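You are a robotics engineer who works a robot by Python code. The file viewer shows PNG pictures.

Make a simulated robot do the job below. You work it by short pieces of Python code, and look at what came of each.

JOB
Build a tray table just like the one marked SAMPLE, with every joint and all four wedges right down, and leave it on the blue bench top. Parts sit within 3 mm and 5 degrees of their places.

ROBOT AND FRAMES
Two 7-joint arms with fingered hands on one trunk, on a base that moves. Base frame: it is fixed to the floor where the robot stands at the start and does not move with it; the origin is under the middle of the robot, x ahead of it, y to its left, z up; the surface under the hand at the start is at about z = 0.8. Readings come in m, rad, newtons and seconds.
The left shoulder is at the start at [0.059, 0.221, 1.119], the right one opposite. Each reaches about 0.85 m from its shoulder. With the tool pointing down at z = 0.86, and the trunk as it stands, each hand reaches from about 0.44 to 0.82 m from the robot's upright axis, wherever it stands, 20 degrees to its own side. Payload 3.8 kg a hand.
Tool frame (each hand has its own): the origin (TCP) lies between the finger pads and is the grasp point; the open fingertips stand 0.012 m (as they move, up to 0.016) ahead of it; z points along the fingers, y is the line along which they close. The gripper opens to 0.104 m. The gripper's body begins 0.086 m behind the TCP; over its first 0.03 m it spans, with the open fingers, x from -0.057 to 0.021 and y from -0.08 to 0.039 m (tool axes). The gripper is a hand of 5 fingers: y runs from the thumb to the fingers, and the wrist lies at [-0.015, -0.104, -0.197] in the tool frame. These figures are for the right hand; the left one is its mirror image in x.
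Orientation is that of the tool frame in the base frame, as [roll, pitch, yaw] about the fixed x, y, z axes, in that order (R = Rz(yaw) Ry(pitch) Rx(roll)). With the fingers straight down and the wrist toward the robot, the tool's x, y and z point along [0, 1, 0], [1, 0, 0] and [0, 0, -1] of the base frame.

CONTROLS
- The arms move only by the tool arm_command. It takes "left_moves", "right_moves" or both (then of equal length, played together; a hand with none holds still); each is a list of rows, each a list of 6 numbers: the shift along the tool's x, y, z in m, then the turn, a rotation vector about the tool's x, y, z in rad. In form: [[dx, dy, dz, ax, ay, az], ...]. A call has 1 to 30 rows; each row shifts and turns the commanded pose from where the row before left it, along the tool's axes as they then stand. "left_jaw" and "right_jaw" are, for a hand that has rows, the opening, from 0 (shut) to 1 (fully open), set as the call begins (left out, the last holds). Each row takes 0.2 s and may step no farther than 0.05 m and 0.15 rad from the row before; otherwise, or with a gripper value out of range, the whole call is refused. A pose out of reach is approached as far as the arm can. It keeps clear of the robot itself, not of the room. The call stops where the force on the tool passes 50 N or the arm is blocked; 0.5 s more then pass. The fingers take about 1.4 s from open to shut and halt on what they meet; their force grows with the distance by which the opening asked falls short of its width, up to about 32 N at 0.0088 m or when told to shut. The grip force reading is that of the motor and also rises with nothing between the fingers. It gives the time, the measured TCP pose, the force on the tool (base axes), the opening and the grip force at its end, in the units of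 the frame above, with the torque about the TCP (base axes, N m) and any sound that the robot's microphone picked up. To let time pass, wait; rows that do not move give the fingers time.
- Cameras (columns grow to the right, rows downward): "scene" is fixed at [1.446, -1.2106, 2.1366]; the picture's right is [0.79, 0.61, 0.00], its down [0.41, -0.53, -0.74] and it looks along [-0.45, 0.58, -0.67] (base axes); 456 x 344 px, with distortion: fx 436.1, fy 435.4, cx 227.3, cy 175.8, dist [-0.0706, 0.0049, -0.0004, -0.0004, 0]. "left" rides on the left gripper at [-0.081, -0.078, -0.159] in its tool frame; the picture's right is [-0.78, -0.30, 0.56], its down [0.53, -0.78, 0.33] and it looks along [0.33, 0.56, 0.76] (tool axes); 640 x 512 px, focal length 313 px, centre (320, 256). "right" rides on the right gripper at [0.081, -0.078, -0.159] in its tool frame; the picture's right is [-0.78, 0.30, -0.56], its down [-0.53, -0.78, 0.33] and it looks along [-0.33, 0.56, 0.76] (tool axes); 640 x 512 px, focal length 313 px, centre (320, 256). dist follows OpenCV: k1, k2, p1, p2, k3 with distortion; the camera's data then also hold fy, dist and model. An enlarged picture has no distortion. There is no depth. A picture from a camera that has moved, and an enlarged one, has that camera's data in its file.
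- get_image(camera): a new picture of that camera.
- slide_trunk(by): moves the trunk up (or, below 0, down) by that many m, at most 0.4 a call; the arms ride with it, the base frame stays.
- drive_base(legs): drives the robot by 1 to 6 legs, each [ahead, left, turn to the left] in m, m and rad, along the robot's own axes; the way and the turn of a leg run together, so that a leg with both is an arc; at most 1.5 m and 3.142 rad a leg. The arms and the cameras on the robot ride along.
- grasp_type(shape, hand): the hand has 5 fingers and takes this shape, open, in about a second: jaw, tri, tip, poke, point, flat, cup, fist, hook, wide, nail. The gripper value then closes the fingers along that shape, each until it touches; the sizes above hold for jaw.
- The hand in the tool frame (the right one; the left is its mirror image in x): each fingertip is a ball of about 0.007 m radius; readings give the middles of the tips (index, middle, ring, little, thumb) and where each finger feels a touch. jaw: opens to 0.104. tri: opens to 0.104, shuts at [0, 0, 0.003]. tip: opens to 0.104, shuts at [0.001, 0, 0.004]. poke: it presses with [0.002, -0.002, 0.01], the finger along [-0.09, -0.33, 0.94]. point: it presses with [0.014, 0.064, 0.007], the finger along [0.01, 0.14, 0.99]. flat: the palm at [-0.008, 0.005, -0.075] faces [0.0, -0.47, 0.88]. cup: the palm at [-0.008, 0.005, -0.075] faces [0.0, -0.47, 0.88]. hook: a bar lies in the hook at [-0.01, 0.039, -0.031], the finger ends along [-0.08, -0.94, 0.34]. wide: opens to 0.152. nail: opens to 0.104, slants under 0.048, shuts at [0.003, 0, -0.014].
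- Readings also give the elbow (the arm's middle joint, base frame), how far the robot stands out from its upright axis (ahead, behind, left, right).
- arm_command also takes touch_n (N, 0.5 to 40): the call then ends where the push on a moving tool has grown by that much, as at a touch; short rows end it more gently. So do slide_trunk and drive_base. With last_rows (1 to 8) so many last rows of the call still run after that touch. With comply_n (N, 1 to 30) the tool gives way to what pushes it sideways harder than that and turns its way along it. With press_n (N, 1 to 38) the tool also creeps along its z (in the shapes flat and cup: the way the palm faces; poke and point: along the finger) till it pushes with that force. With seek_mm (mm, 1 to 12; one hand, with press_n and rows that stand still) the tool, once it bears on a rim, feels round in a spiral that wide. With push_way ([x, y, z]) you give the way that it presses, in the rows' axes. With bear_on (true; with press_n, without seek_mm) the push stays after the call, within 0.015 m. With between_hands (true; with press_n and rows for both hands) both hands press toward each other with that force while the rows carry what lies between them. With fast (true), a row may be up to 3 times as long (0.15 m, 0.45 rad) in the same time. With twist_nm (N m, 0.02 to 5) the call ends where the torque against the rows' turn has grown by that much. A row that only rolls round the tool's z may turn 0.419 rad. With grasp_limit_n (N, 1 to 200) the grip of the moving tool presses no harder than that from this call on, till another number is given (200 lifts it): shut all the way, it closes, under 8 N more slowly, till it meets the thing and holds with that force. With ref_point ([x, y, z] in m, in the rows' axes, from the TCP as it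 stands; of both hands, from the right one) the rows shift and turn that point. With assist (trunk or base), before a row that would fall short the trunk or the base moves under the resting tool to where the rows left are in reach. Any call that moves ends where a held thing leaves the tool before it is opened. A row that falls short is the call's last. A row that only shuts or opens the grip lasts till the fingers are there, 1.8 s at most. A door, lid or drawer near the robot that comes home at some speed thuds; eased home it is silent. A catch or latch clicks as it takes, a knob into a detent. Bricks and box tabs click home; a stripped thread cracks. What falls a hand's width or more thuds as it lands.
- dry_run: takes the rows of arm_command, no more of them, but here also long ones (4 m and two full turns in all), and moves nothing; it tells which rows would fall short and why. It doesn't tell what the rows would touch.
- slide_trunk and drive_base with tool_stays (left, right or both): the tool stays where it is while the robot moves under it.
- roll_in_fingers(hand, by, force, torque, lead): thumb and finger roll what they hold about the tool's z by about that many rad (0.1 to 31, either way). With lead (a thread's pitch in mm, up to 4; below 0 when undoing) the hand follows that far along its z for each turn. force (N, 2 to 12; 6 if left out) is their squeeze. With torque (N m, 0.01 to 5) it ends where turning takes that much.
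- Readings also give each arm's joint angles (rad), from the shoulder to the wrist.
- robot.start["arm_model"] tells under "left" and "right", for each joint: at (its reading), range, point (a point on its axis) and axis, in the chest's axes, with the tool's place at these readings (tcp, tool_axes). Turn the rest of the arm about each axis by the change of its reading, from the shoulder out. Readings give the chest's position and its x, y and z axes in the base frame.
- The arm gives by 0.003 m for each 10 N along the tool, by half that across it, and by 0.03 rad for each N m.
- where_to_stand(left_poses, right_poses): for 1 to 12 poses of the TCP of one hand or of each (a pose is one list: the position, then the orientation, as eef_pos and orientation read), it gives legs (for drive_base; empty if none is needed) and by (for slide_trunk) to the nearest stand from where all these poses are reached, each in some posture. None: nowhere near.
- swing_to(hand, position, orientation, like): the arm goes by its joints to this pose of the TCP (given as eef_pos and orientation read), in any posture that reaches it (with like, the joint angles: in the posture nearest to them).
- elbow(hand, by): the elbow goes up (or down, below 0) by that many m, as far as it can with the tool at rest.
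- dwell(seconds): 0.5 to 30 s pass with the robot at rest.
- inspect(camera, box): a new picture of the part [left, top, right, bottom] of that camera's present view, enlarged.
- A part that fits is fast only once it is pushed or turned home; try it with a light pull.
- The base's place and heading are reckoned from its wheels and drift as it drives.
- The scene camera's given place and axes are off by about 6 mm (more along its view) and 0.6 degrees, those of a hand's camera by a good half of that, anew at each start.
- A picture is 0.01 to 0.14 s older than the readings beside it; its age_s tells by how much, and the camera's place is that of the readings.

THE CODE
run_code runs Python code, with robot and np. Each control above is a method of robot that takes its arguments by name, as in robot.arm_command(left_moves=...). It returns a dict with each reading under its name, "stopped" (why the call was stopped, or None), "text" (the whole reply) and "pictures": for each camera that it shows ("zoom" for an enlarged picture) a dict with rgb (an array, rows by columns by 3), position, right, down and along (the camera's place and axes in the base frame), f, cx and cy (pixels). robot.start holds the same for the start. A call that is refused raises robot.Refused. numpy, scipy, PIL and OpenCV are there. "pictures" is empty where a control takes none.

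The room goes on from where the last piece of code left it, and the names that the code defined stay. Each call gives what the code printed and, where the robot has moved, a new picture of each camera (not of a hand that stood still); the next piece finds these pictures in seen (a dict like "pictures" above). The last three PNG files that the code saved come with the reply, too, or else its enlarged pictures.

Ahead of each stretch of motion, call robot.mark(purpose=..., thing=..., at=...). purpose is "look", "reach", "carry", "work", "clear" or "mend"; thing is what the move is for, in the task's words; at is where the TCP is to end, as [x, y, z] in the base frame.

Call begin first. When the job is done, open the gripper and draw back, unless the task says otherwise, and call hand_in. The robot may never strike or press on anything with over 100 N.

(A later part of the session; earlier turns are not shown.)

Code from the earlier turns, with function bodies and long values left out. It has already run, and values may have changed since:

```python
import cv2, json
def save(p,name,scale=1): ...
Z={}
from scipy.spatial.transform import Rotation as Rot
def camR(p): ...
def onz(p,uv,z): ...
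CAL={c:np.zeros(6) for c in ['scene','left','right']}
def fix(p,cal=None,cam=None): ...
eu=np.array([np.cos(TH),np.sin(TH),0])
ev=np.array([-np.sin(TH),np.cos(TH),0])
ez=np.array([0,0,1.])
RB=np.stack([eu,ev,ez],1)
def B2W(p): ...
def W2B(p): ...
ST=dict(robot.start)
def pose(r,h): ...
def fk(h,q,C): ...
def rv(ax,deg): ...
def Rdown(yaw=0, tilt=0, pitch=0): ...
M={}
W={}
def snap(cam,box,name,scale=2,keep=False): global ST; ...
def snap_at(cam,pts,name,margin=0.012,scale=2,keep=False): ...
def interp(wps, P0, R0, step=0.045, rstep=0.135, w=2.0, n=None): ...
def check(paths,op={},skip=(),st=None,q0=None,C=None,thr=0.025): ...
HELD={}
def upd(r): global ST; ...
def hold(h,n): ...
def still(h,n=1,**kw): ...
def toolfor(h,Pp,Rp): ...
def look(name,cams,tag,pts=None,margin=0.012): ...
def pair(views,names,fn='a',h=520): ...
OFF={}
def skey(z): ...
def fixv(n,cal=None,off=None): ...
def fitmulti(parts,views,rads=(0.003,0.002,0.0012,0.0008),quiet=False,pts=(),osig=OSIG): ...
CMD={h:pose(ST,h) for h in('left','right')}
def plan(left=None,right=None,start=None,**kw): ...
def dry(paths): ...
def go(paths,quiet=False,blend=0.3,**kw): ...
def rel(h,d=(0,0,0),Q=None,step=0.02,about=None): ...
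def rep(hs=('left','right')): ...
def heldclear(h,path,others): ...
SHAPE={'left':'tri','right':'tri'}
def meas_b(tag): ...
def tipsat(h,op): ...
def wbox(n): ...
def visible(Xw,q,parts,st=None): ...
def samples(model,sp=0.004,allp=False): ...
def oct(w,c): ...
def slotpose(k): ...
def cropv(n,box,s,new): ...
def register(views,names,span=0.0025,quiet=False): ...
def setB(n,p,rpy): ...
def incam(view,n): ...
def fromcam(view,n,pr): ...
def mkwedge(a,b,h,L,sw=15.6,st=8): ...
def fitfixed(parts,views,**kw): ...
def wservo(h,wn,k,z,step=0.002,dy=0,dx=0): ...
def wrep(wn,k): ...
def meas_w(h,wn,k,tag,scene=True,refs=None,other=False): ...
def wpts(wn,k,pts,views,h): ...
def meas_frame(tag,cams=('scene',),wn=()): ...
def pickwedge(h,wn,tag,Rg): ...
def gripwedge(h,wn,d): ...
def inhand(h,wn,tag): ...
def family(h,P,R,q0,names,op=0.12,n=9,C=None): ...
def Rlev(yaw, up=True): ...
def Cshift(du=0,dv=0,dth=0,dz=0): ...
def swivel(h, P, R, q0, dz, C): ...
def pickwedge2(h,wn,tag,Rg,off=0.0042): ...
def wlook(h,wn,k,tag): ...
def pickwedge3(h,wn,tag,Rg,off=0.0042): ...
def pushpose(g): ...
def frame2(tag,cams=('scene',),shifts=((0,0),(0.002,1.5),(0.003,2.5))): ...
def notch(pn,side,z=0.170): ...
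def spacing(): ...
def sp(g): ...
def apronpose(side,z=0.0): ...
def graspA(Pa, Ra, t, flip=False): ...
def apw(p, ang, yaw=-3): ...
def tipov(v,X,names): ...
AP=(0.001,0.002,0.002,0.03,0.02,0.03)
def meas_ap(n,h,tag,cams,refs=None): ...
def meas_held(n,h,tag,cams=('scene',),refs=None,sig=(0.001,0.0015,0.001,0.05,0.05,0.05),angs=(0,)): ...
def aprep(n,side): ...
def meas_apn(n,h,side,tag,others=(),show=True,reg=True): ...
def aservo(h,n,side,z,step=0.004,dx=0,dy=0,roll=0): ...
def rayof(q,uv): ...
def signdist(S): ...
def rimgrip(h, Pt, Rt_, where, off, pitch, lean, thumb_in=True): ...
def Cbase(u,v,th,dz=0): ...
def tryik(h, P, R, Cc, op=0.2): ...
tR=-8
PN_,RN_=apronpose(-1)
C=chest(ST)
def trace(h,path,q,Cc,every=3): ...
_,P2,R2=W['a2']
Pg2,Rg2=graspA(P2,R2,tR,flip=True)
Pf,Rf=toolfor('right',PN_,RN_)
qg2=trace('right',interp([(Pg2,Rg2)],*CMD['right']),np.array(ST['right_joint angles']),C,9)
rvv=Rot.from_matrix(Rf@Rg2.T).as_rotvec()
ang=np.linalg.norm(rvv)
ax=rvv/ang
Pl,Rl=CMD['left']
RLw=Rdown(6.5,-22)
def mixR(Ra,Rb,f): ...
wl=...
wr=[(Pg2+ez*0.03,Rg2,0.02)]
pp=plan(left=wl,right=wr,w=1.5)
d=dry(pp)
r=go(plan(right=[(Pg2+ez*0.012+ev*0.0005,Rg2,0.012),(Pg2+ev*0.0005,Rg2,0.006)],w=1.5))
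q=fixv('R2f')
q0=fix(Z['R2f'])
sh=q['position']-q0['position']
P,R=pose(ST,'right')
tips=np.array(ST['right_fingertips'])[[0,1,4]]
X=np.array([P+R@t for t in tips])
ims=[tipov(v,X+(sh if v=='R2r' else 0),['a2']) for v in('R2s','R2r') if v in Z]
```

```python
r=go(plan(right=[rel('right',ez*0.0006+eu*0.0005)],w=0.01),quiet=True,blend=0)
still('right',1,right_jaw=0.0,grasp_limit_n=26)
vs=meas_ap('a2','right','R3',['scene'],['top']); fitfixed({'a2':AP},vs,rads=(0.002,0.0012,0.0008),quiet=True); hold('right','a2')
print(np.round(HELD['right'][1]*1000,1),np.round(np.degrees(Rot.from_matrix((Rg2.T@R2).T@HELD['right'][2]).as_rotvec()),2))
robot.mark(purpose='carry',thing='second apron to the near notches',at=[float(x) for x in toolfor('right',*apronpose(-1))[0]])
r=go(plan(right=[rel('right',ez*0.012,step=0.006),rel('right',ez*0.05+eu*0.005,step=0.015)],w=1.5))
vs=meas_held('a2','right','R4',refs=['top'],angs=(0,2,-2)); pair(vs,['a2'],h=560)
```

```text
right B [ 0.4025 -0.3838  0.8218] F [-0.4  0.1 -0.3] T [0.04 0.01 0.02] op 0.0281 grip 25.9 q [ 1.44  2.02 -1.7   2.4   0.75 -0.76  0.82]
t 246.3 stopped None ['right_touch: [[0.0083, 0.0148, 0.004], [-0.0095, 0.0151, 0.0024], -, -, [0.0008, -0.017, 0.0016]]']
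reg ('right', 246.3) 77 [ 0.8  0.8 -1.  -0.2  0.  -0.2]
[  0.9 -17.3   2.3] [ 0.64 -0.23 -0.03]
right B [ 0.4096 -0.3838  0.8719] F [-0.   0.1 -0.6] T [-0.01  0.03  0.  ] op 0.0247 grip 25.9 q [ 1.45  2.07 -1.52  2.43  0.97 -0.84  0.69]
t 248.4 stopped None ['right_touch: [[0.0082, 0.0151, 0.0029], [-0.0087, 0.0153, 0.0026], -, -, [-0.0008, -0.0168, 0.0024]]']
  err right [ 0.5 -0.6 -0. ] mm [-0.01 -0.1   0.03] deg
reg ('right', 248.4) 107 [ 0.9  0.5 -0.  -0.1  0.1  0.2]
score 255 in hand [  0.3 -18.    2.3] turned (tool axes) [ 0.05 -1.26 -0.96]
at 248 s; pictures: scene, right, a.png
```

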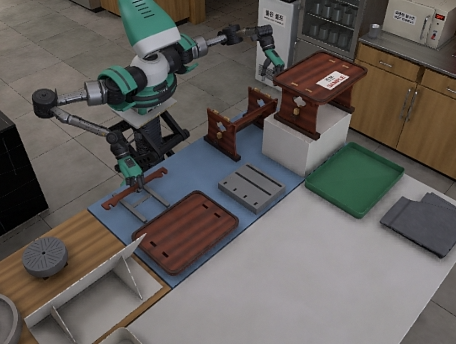

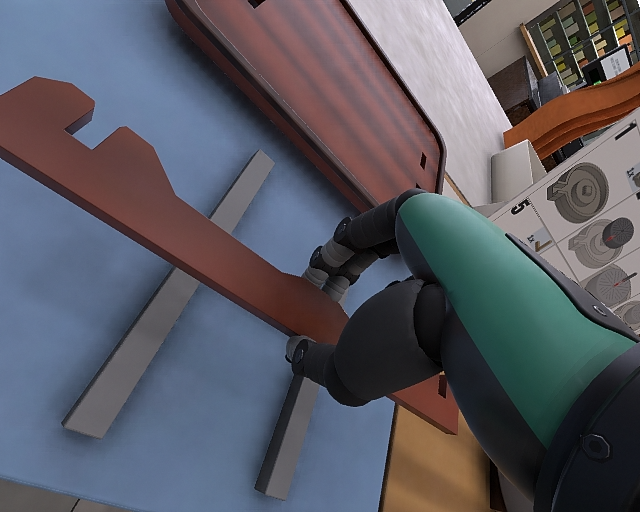

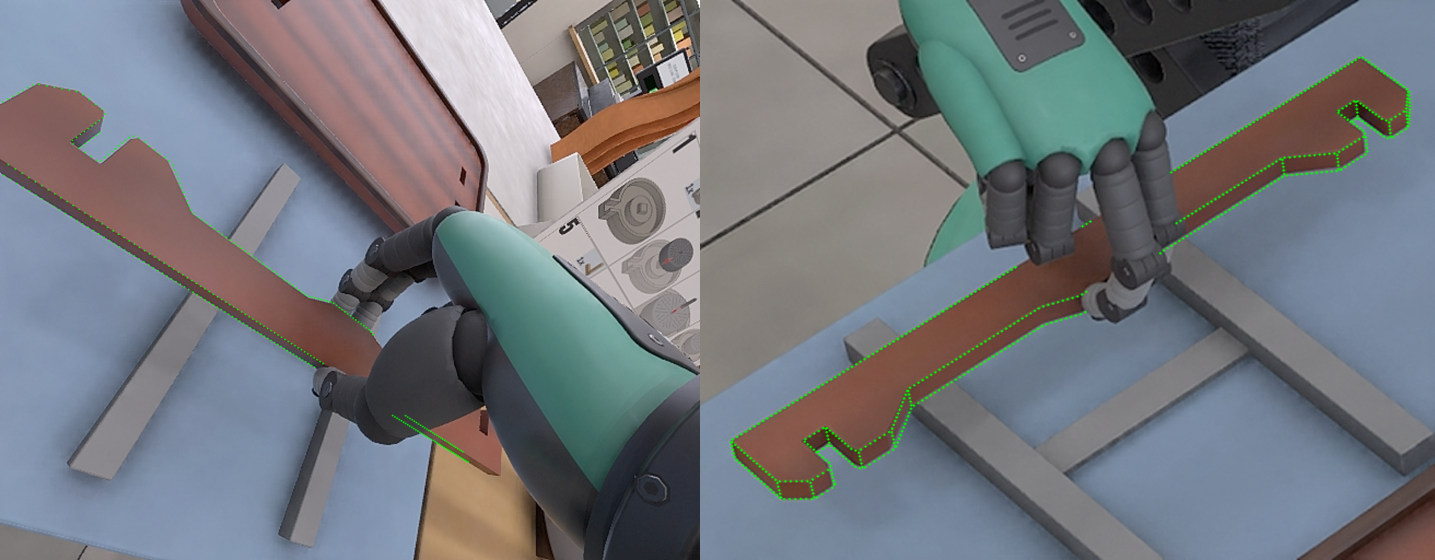

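```python
bN=np.array([-0.18,0.24,-6.5])   # base goal: u, v, turn (deg)
def before_drive(P,R,b=bN):
    Q=rv(ez,b[2]); x0=np.r_[ST['robot x, y, heading'][:2],0]
    return Q.T@(P-B2W((b[0],b[1],0)))+x0, Q.T@R
PN_,RN_=apronpose(-1); Pf,Rf=toolfor('right',PN_+ez*0.09,RN_); Pe,Re=before_drive(Pf,Rf); print(W2B(Pe),ST['robot x, y, heading'])
Pr,Rr=CMD['right']
rvv=Rot.from_matrix(Re@Rr.T).as_rotvec(); ang=np.linalg.norm(rvv); ax=rvv/ang
if ax[2]<0: ax=-ax; ang=2*np.pi-ang
print(np.degrees(ang),RB.T@ax)
Rk=lambda f:Rot.from_rotvec(ax*ang*f).as_matrix()@Rr
w=[(B2W((0.46,-0.36,0.96)),Rk(0.08)),(B2W((0.52,-0.28,1.03)),Rk(0.38)),(B2W((0.55,-0.18,1.07)),Rk(0.72)),(B2W((0.55,-0.06,1.08)),Rk(0.96)),(Pe,Re)]
p=plan(right=w,step=0.034,rstep=0.115,w=3); q=check(p,{'right':0.3},skip=('a2',),thr=0.08); heldclear('right',p['right'],['pB','pA','a1','top','rack','bench','sample'])
n_,p_,R_=HELD['right']; X,_=samples(M['apron'],0.02,True); print('sign',min(signdist(np.c_[X@(R@R_).T+P+R@p_,np.zeros(len(X))]).min() for P,R in p['right']))
d=dry(p); print(np.round(q['right'],2))
```

```text
[0.5378 0.057  1.0646] [-0.0017, 0.0015, 0.004]
181.62312811557956 [-0.7068 -0.0231  0.7071]
rows 34 ikerr {'right': np.float64(0.0001)} margin {'right': 0.09} {'right': [1.8, 0.49, -1.45, 2.1, 0.77, -1.61, -1.67]}
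  close: {('right', 'bench'): (0.063, 'i', 0), ('right', 'pB'): (0.028, 'knuckles', 33), ('right', 'a1'): (0.03, 'm', 33)}
  held: {'pB': (0.061, 33), 'pA': (0.153, 33), 'a1': (0.051, 33), 'top': (0.128, 2), 'rack': (0.209, 5), 'bench': (0.064, 0), 'sample': (0.063, 31)}
sign 0.20750730330809125
DRY every row is in reach
[ 1.8   0.49 -1.45  2.1   0.77 -1.61 -1.67]
at 248 s; pictures: scene
```

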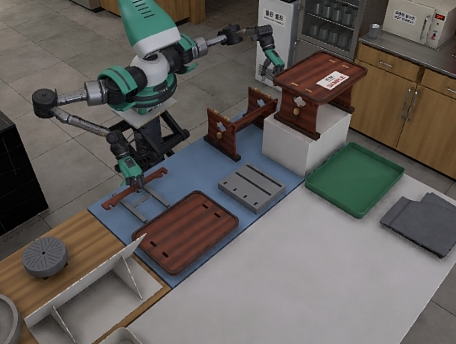

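```python
w[-2]=(B2W((0.55,-0.06,1.09)),Rk(0.96)); w[-1]=(Pe+ez*0.02,Re)
p=plan(right=w,step=0.036,rstep=0.13,w=3); print(len(p['right']))
r=go(p)
vs=meas_held('a2','right','R5',refs=['pA','pB','a1'],angs=(0,3,-3)); pair(vs,['a2'],h=560)
def legto(u,v,th):
    x,y,hd=ST['robot x, y, heading']; T=B2W((u,v,0)); dth=np.radians(th-6.5)-hd; d=np.array([T[0]-x,T[1]-y]); a=-(hd+dth/2)
    d=np.array([[np.cos(a),-np.sin(a)],[np.sin(a),np.cos(a)]])@d/np.sinc(dth/2/np.pi); return [float(d[0]),float(d[1]),float(dth)]
print(legto(-0.18,0.24,0), ST['stands out'])
```

```text
31
right B [0.5385 0.059  1.0836] F [-0.3 -0.  -0.5] T [-0.03 -0.03 -0.02] op 0.0238 grip 26.0 q [ 1.85  0.48 -1.43  2.08  0.83 -1.61 -1.68]
t 255.5 stopped None ['right_touch: [[0.0088, 0.0156, 0.0037], [-0.0079, 0.0148, 0.0035], -, -, [0.0011, -0.0174, 0.0028]]']
  err right [ 0.7  2.1 -1. ] mm [-0.18  0.31 -0.08] deg
reg ('right', 255.5) 115 [-0.5 -0.9  0.   0.3  0.2 -0.2]
score 317 in hand [  2.2 -18.4   2.4] turned (tool axes) [-0.52  0.97  1.19]
[-0.1639189572023297, 0.2488886602681723, -0.11744640137963143] [0.602, 0.316, 0.564, 0.384]
at 255 s; pictures: scene, right, a.png
```

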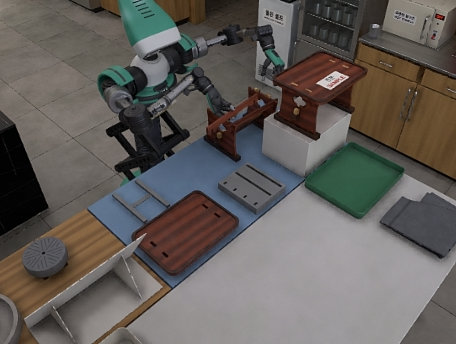

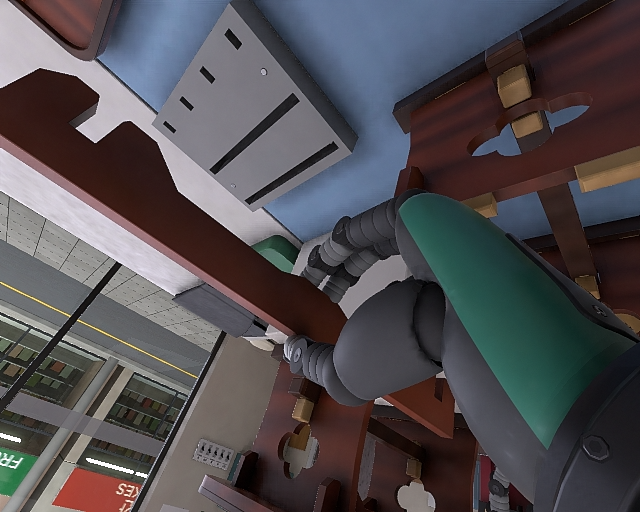

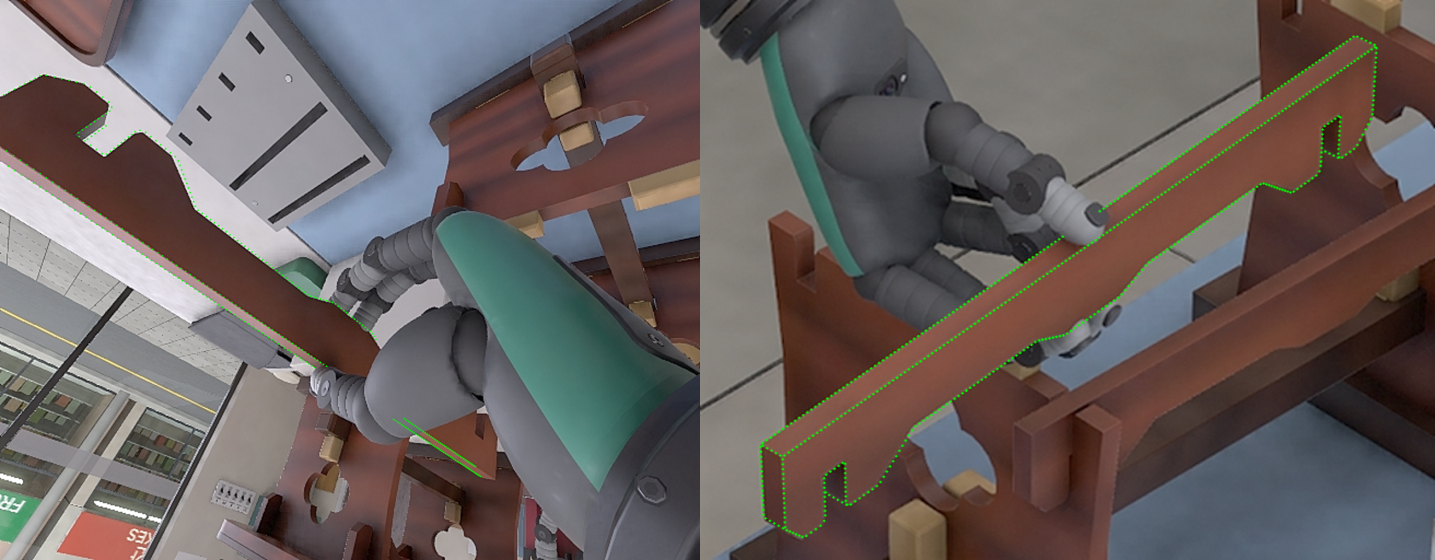

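```python
snap('scene',[0,0,456,344],'S0',2); qs=fixv('S0')
for nm,uv in(('cabinet behind',(320,76)),('cab2',(215,45)),('dispenser',(514,164)),('dispenser2',(590,200))): print(nm,W2B(onz(qs,uv,0)))
print(list(ST.keys()))
```

```text
cabinet behind [-2.168  1.713  0.   ]
cab2 [-2.9498  1.5372  0.    ]
dispenser [-0.7458  1.7611  0.    ]
dispenser2 [-0.2875  1.7662  0.    ]
['stopped', 'text', 'time', 'left_eef_pos', 'left_orientation', 'left_contact_force', 'left_ft_torque', 'left_opening', 'left_grip_force', 'left_shape', 'left_fingertips', 'left_joint angles', 'left_elbow', 'right_eef_pos', 'right_orientation', 'right_contact_force', 'right_ft_torque', 'right_opening', 'right_grip_force', 'right_shape', 'right_fingertips', 'right_touch', 'right_joint angles', 'right_elbow', "right joints allow a turn about the tool's z of", 'trunk travel left (down, up)', 'robot x, y, heading', 'stands out', 'chest position', 'chest axes']
at 255 s; pictures: 1015_zoom.png
```

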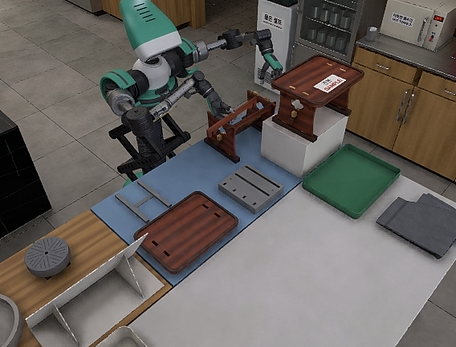

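```python
DR=[np.eye(3),np.zeros(3)]
def pose(r,h): return DR[0]@np.array(r[h+'_eef_pos'],float)+DR[1],DR[0]@Rot.from_euler('xyz',r[h+'_orientation']).as_matrix()
def chest(r): return DR[0]@np.array(r['chest position'])+DR[1],DR[0]@np.array(r['chest axes']).T
def fix(p,cal=None,cam=None):
    c=cam or p['cam']; cal=(cal or CAL)[c]
    q=dict(p); R=camR(p); P=np.array(p['position'])
    if c!='scene': R=DR[0]@R; P=DR[0]@P+DR[1]
    q['position']=P+R@cal[:3]
    R2=R@Rot.from_rotvec(cal[3:]).as_matrix(); q['right'],q['down'],q['along']=R2.T
    return q
def basepose():
    x,y,hd=ST['robot x, y, heading']; P=DR[0]@np.array([x,y,0])+DR[1]; return P,hd+np.arctan2(DR[0][1,0],DR[0][0,0])
def legto(u,v,th,frm=None):
    (x,y,_),hd=frm or basepose(); T=B2W((u,v,0)); dth=np.radians(th-6.5)-hd; d=np.array([T[0]-x,T[1]-y]); a=-(hd+dth/2)
    d=np.array([[np.cos(a),-np.sin(a)],[np.sin(a),np.cos(a)]])@d/np.sinc(dth/2/np.pi); return [float(d[0]),float(d[1]),float(dth)]
def resync():
    upd(ST)
    for h in('left','right'): CMD[h]=pose(ST,h)
r=robot.drive_base(legs=[legto(-0.18,0.24,0)]); upd(r); resync(); rep(); print(ST['robot x, y, heading'],W2B(basepose()[0]),ST['chest position'])
snap('right',[0,0,640,512],'S1r',2); snap('left',[0,0,640,512],'S1l',2)
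pair(['S1r','S1l'],['pA','pB','a1','a2','str','f1','f2','rack','top','box'],h=640)
```

```text
left B [0.3591 0.5147 1.0981] F [0.3 0.2 0.3] T [ 0.   -0.02  0.01] op 0.0501 grip 0.0 q [ 1.82  1.3  -1.18  1.81  1.66 -1.28  0.66]
right B [0.3622 0.2317 1.0847] F [-0.1  0.3 -0.2] T [ 0.01  0.02 -0.01] op 0.0242 grip 25.8 q [ 1.85  0.48 -1.43  2.08  0.83 -1.61 -1.68]
t 258.4 stopped None ['right_touch: [[0.0089, 0.0157, 0.0038], [-0.0095, 0.0153, 0.0037], -, -, [0.0018, -0.0172, 0.0031]]']
[-0.1531, 0.2585, -0.123] [-0.1814  0.2395  0.    ] [-0.1297, 0.2557, 1.1216]
at 258 s; pictures: scene, right, left, a.png
```

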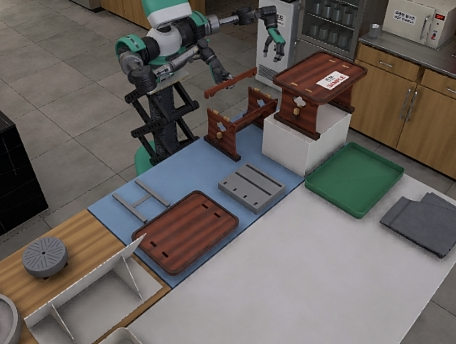

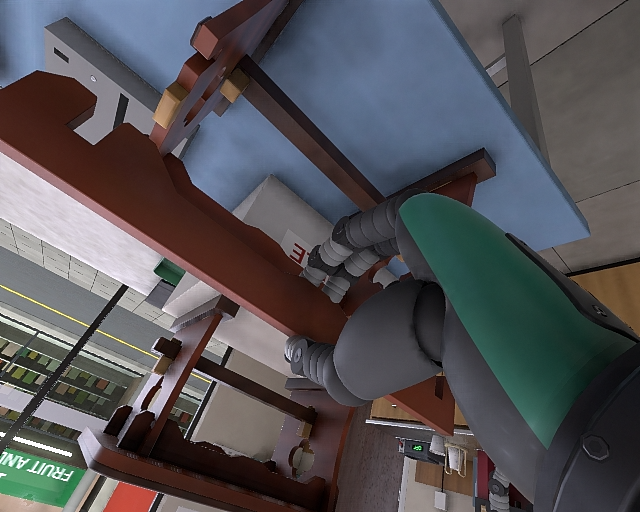

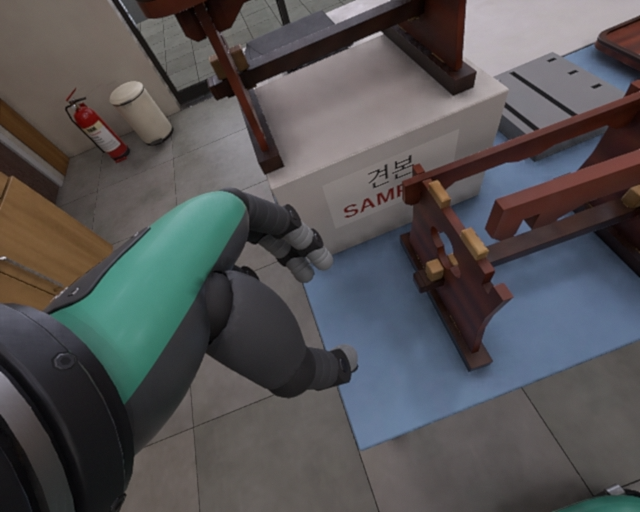

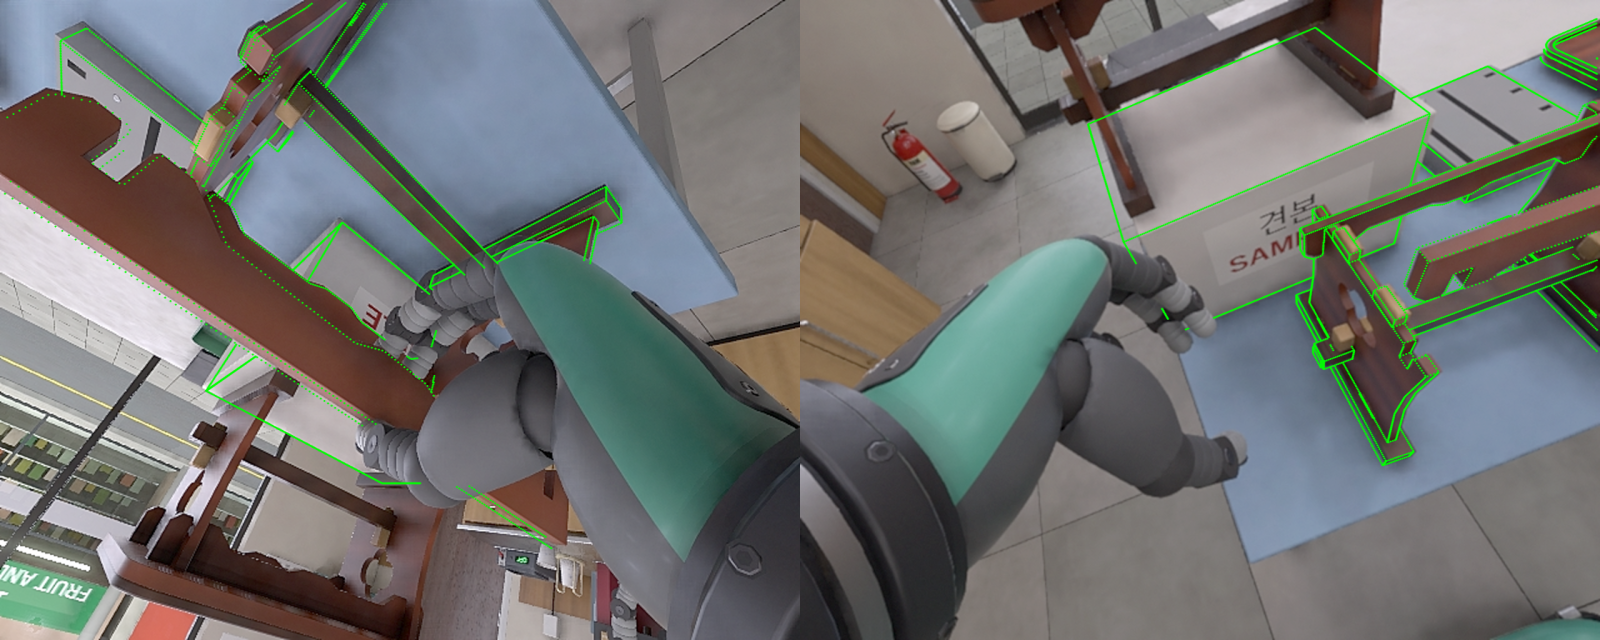

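```python
def regwide(v,names,span=0.005):
    k=skey(Z[v]); best=None; W0=dict(W)
    starts=[np.zeros(3)]+[s*span*np.eye(3)[i] for i in range(3) for s in(1,-1)]+[span*np.array([a,b,c])*0.7 for a in(1,-1) for b in(1,-1) for c in(1,-1)]
    for s0 in starts:
        OFF[k]=np.r_[s0,0,0,0]; s=fitmulti({n:(1e-5,)*6 for n in names},[v],rads=(0.003,0.0018,0.001),quiet=True,osig=np.array([0.004]*3+[0.005]*3)); W.update(W0)
        if best is None or s>best[0]: best=(s,OFF[k].copy())
    OFF[k]=best[1]; q=fixv(v); q0=fix(Z[v]); rot=Rot.from_matrix(camR(q)@camR(q0).T).as_rotvec()
    print(v,'score',round(best[0]),'shift',np.round(RB.T@(q['position']-q0['position'])*1000,1),'rot',np.round(np.degrees(RB.T@rot),2)); return q0['position'],q['position'],rot
def setdrift(obs):
    dth=np.mean([o[2][2] for o in obs]); Q=Rot.from_rotvec([0,0,dth]).as_matrix(); t=np.mean([o[1]-Q@o[0] for o in obs],0); t[2]=0
    DR[0],DR[1]=Q@DR[0],Q@DR[1]+t; OFF.clear(); resync(); print('drift',np.round(np.degrees(np.arctan2(DR[0][1,0],DR[0][0,0])),2),np.round(DR[1]*1000,1))
FR=['pA','pB','a1','str','f1','f2','rack']
obs=[regwide('S1r',FR),regwide('S1l',FR+['top'])]
```

```text
S1r score 351 shift [ 0.8  0.4 -0.6] rot [ 0.17 -0.15  0.48]
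S1l score 339 shift [-1.2 -0.3  0.1] rot [ 0.35 -0.09  0.35]
at 258 s; pictures: none, as the robot has not moved
```

```python
setdrift(obs)
zs=meas_apn('a2','right',-1,'S2',others=('left',),show=False)
p=plan(right=[aservo('right','a2',-1,0.054,0.014)],rstep=0.012,w=2); check(p,{'right':0.3},skip=('a2',),thr=0.04); check({'right':[toolfor('right',*apronpose(-1))]},{'right':0.48},skip=('a2',),thr=0.04); d=dry({'right':p['right']+[toolfor('right',*apronpose(-1))]})
if d['text'].startswith('every'):
    r=go(p); zs=meas_apn('a2','right',-1,'S3',others=('left',))
```

```text
drift 0.41 [ 2.  -1.9  0. ]
score 1728 [ 0.9  1.   0.1 -0.6 -0.3  0.4] lugs vs notch mouths: right [-3.1, -3.3, 68.1] left [3.2, -3.6, 70.6] rpy [ 0.44  1.57 -1.32] top [  1.1  -3.8 109.3]
notch spacing far/near [np.float64(270.6), np.float64(270.3)] base 270.2 heading [np.float64(-2.17), np.float64(-2.17)]
rows 6 ikerr {'right': np.float64(0.0)} margin {'right': 0.39} {'right': [1.77, 0.49, -1.54, 2.12, 0.67, -1.55, -1.62]}
  close: {}
rows 1 ikerr {'right': np.float64(0.0)} margin {'right': 0.4} {'right': [1.69, 0.49, -1.64, 2.11, 0.54, -1.51, -1.56]}
  close: {}
DRY every row is in reach
right B [0.3645 0.235  1.0294] F [-0.7  0.3  0.1] T [-0.   -0.05 -0.01] op 0.0242 grip 26.1 q [ 1.77  0.49 -1.54  2.12  0.67 -1.56 -1.62]
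t 260.0 stopped None ['right_touch: [[0.0092, 0.015, 0.0043], [-0.0088, 0.0146, 0.0042], -, -, [0.0006, -0.0175, 0.003]]']
  err right [ 2.4 -1.2  0.1] mm [-0.07  0.34  0.05] deg
score 1646 [ 1.1 -0.1  0.5  0.2 -0.2  1.9] lugs vs notch mouths: right [0.2, 0.2, 13.8] left [0.6, 0.2, 13.7] rpy [-0.09  0.55 -0.09] top [ 0.8  0.3 53.8]
notch spacing far/near [np.float64(270.1), np.float64(270.0)] base 270.1 heading [np.float64(-2.23), np.float64(-2.23)]
at 260 s; pictures: scene, right, a.png
```

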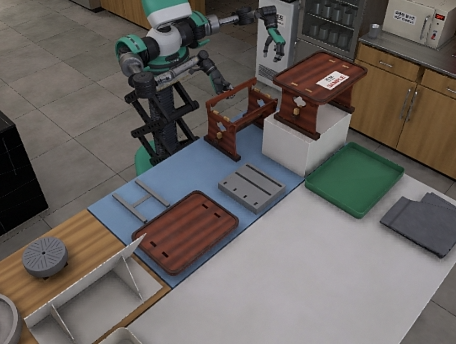

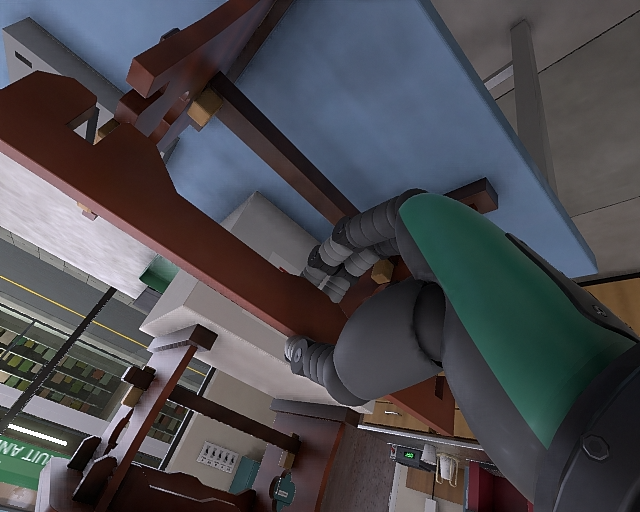

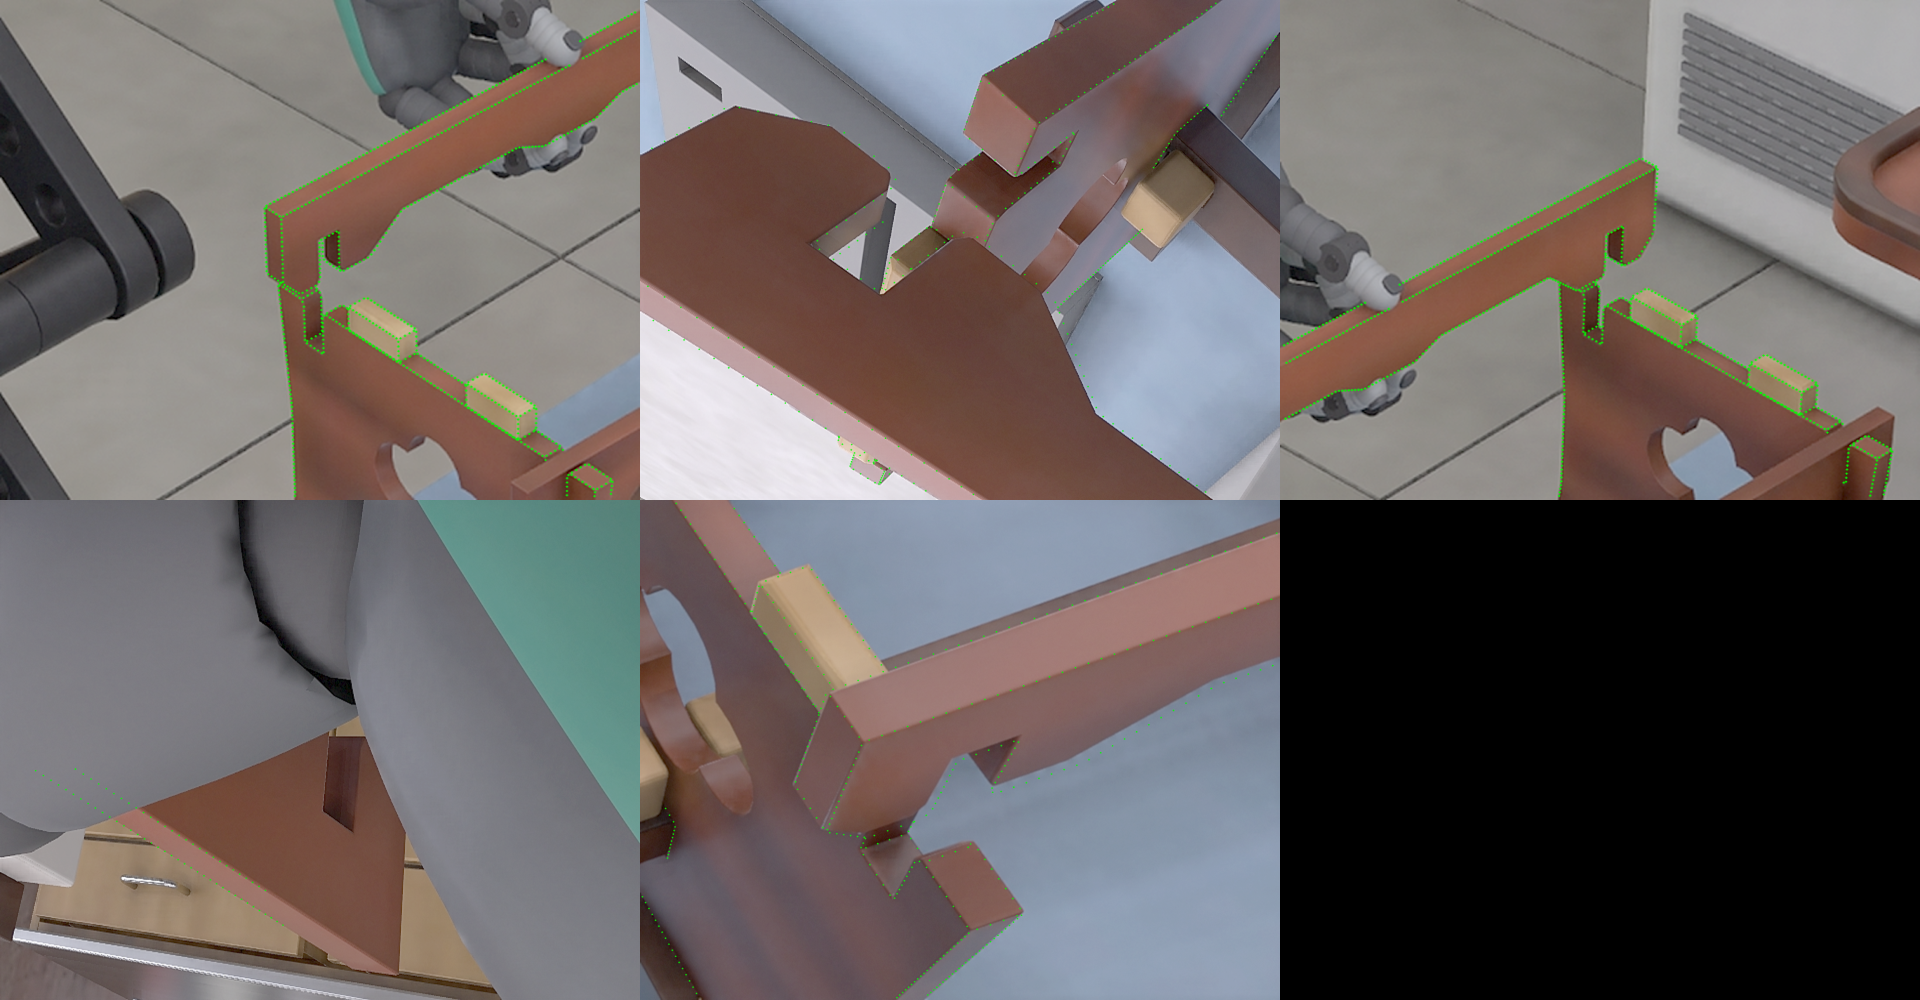

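```python
robot.mark(purpose='work',thing='second apron into the near notches',at=[float(x) for x in toolfor('right',*apronpose(-1))[0]])
r=go(plan(right=[aservo('right','a2',-1,0.042,0.005),aservo('right','a2',-1,0.024,0.005)],rstep=0.012,w=1.5),touch_n=3)
zs=meas_apn('a2','right',-1,'S4',others=('left',))
```

```text
right B [0.3628 0.2333 0.9992] F [ 0.3  0.3 -0.7] T [ 0.01  0.01 -0.03] op 0.0242 grip 25.6 q [ 1.72  0.49 -1.6   2.13  0.58 -1.53 -1.59]
t 262.5 stopped None ['right_touch: [[0.0085, 0.0153, 0.0043], [-0.0083, 0.0146, 0.0041], -, -, [0.0012, -0.0168, 0.0027]]']
  err right [-0.4 -1.8 -0.4] mm [-0.08  0.08 -0.18] deg
score 1687 [ 0.2  0.2  0.7 -0.7 -0.6  0.4] lugs vs notch mouths: right [-0.4, -0.5, -15.7] left [1.1, -0.4, -16.3] rpy [-0.12 -0.12 -0.31] top [ 0.3 -0.4 24. ]
notch spacing far/near [np.float64(269.9), np.float64(269.8)] base 270.1 heading [np.float64(-2.27), np.float64(-2.27)]
at 263 s; pictures: scene, right, a.png
```

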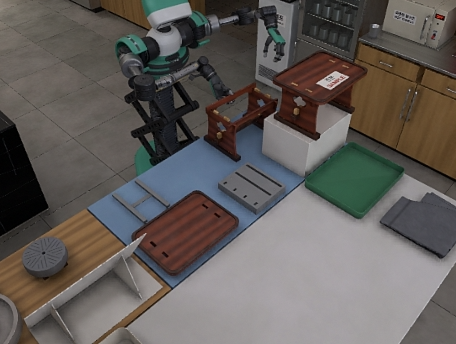

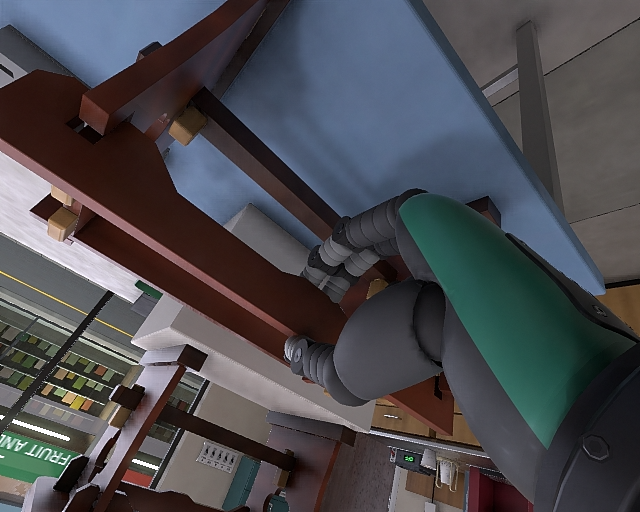

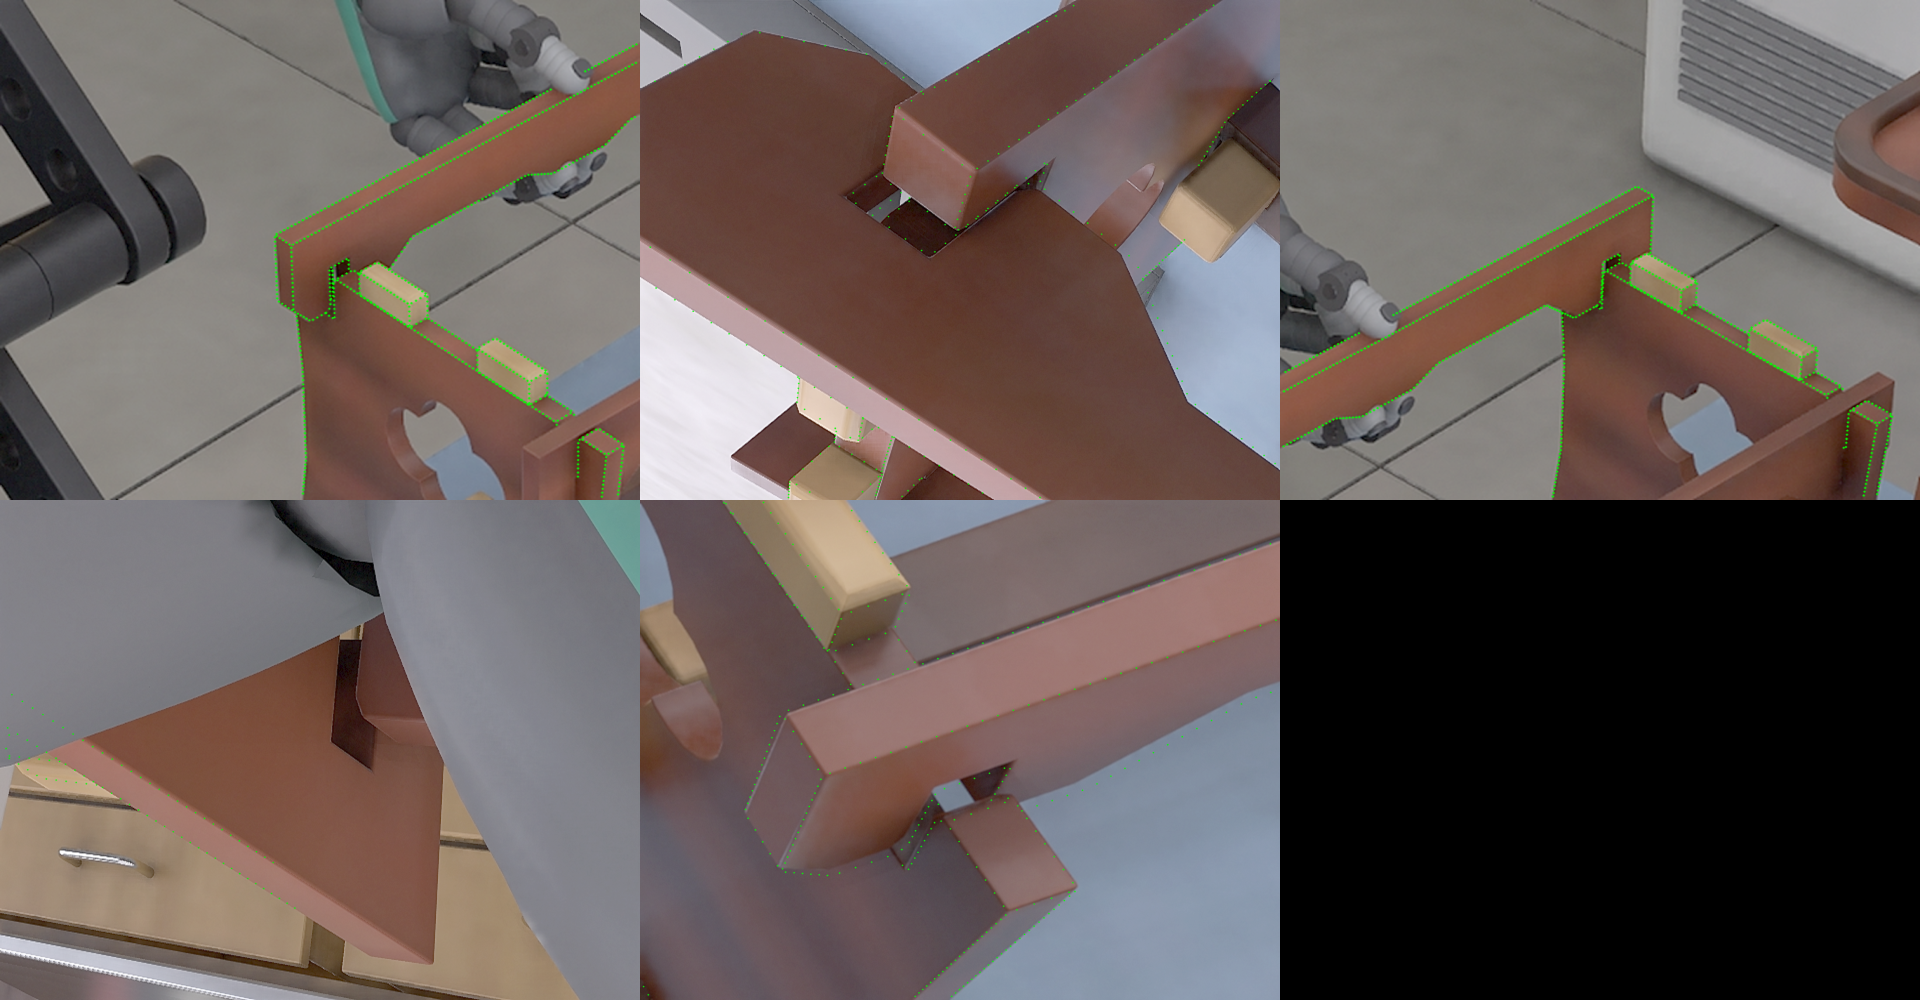

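```python
r=go(plan(right=[aservo('right','a2',-1,0.021,0.0015),aservo('right','a2',-1,0.015,0.002),aservo('right','a2',-1,-0.0055,0.0035)],rstep=0.01,w=1),touch_n=9,blend=0)
zs=meas_apn('a2','right',-1,'S5',others=('left',))
```

```text
right B [0.3609 0.2336 0.974 ] F [ 1.6 -0.7  6.2] T [-0.02 -0.   -0.02] op 0.0226 grip 26.3 q [ 1.68  0.5  -1.64  2.13  0.5  -1.5  -1.55]
t 265.2 stopped None ['right_touch: [[0.0096, 0.014, 0.0034], [-0.0095, 0.0135, 0.0026], -, -, [0.001, -0.0183, 0.0023]]']
  err right [-1.7 -0.7  4.2] mm [ 0.23 -0.97 -0.13] deg
score 1782 [-0.5 -0.1  1.7 -1.5  0.2  1.3] lugs vs notch mouths: right [-0.7, 0.0, -40.6] left [-0.4, -0.1, -40.3] rpy [ 0.07  0.3  -0.07] top [-0.4 -0.1 -0.4]
notch spacing far/near [np.float64(270.0), np.float64(270.1)] base 270.2 heading [np.float64(-2.28), np.float64(-2.28)]
at 265 s; pictures: scene, right, a.png
```

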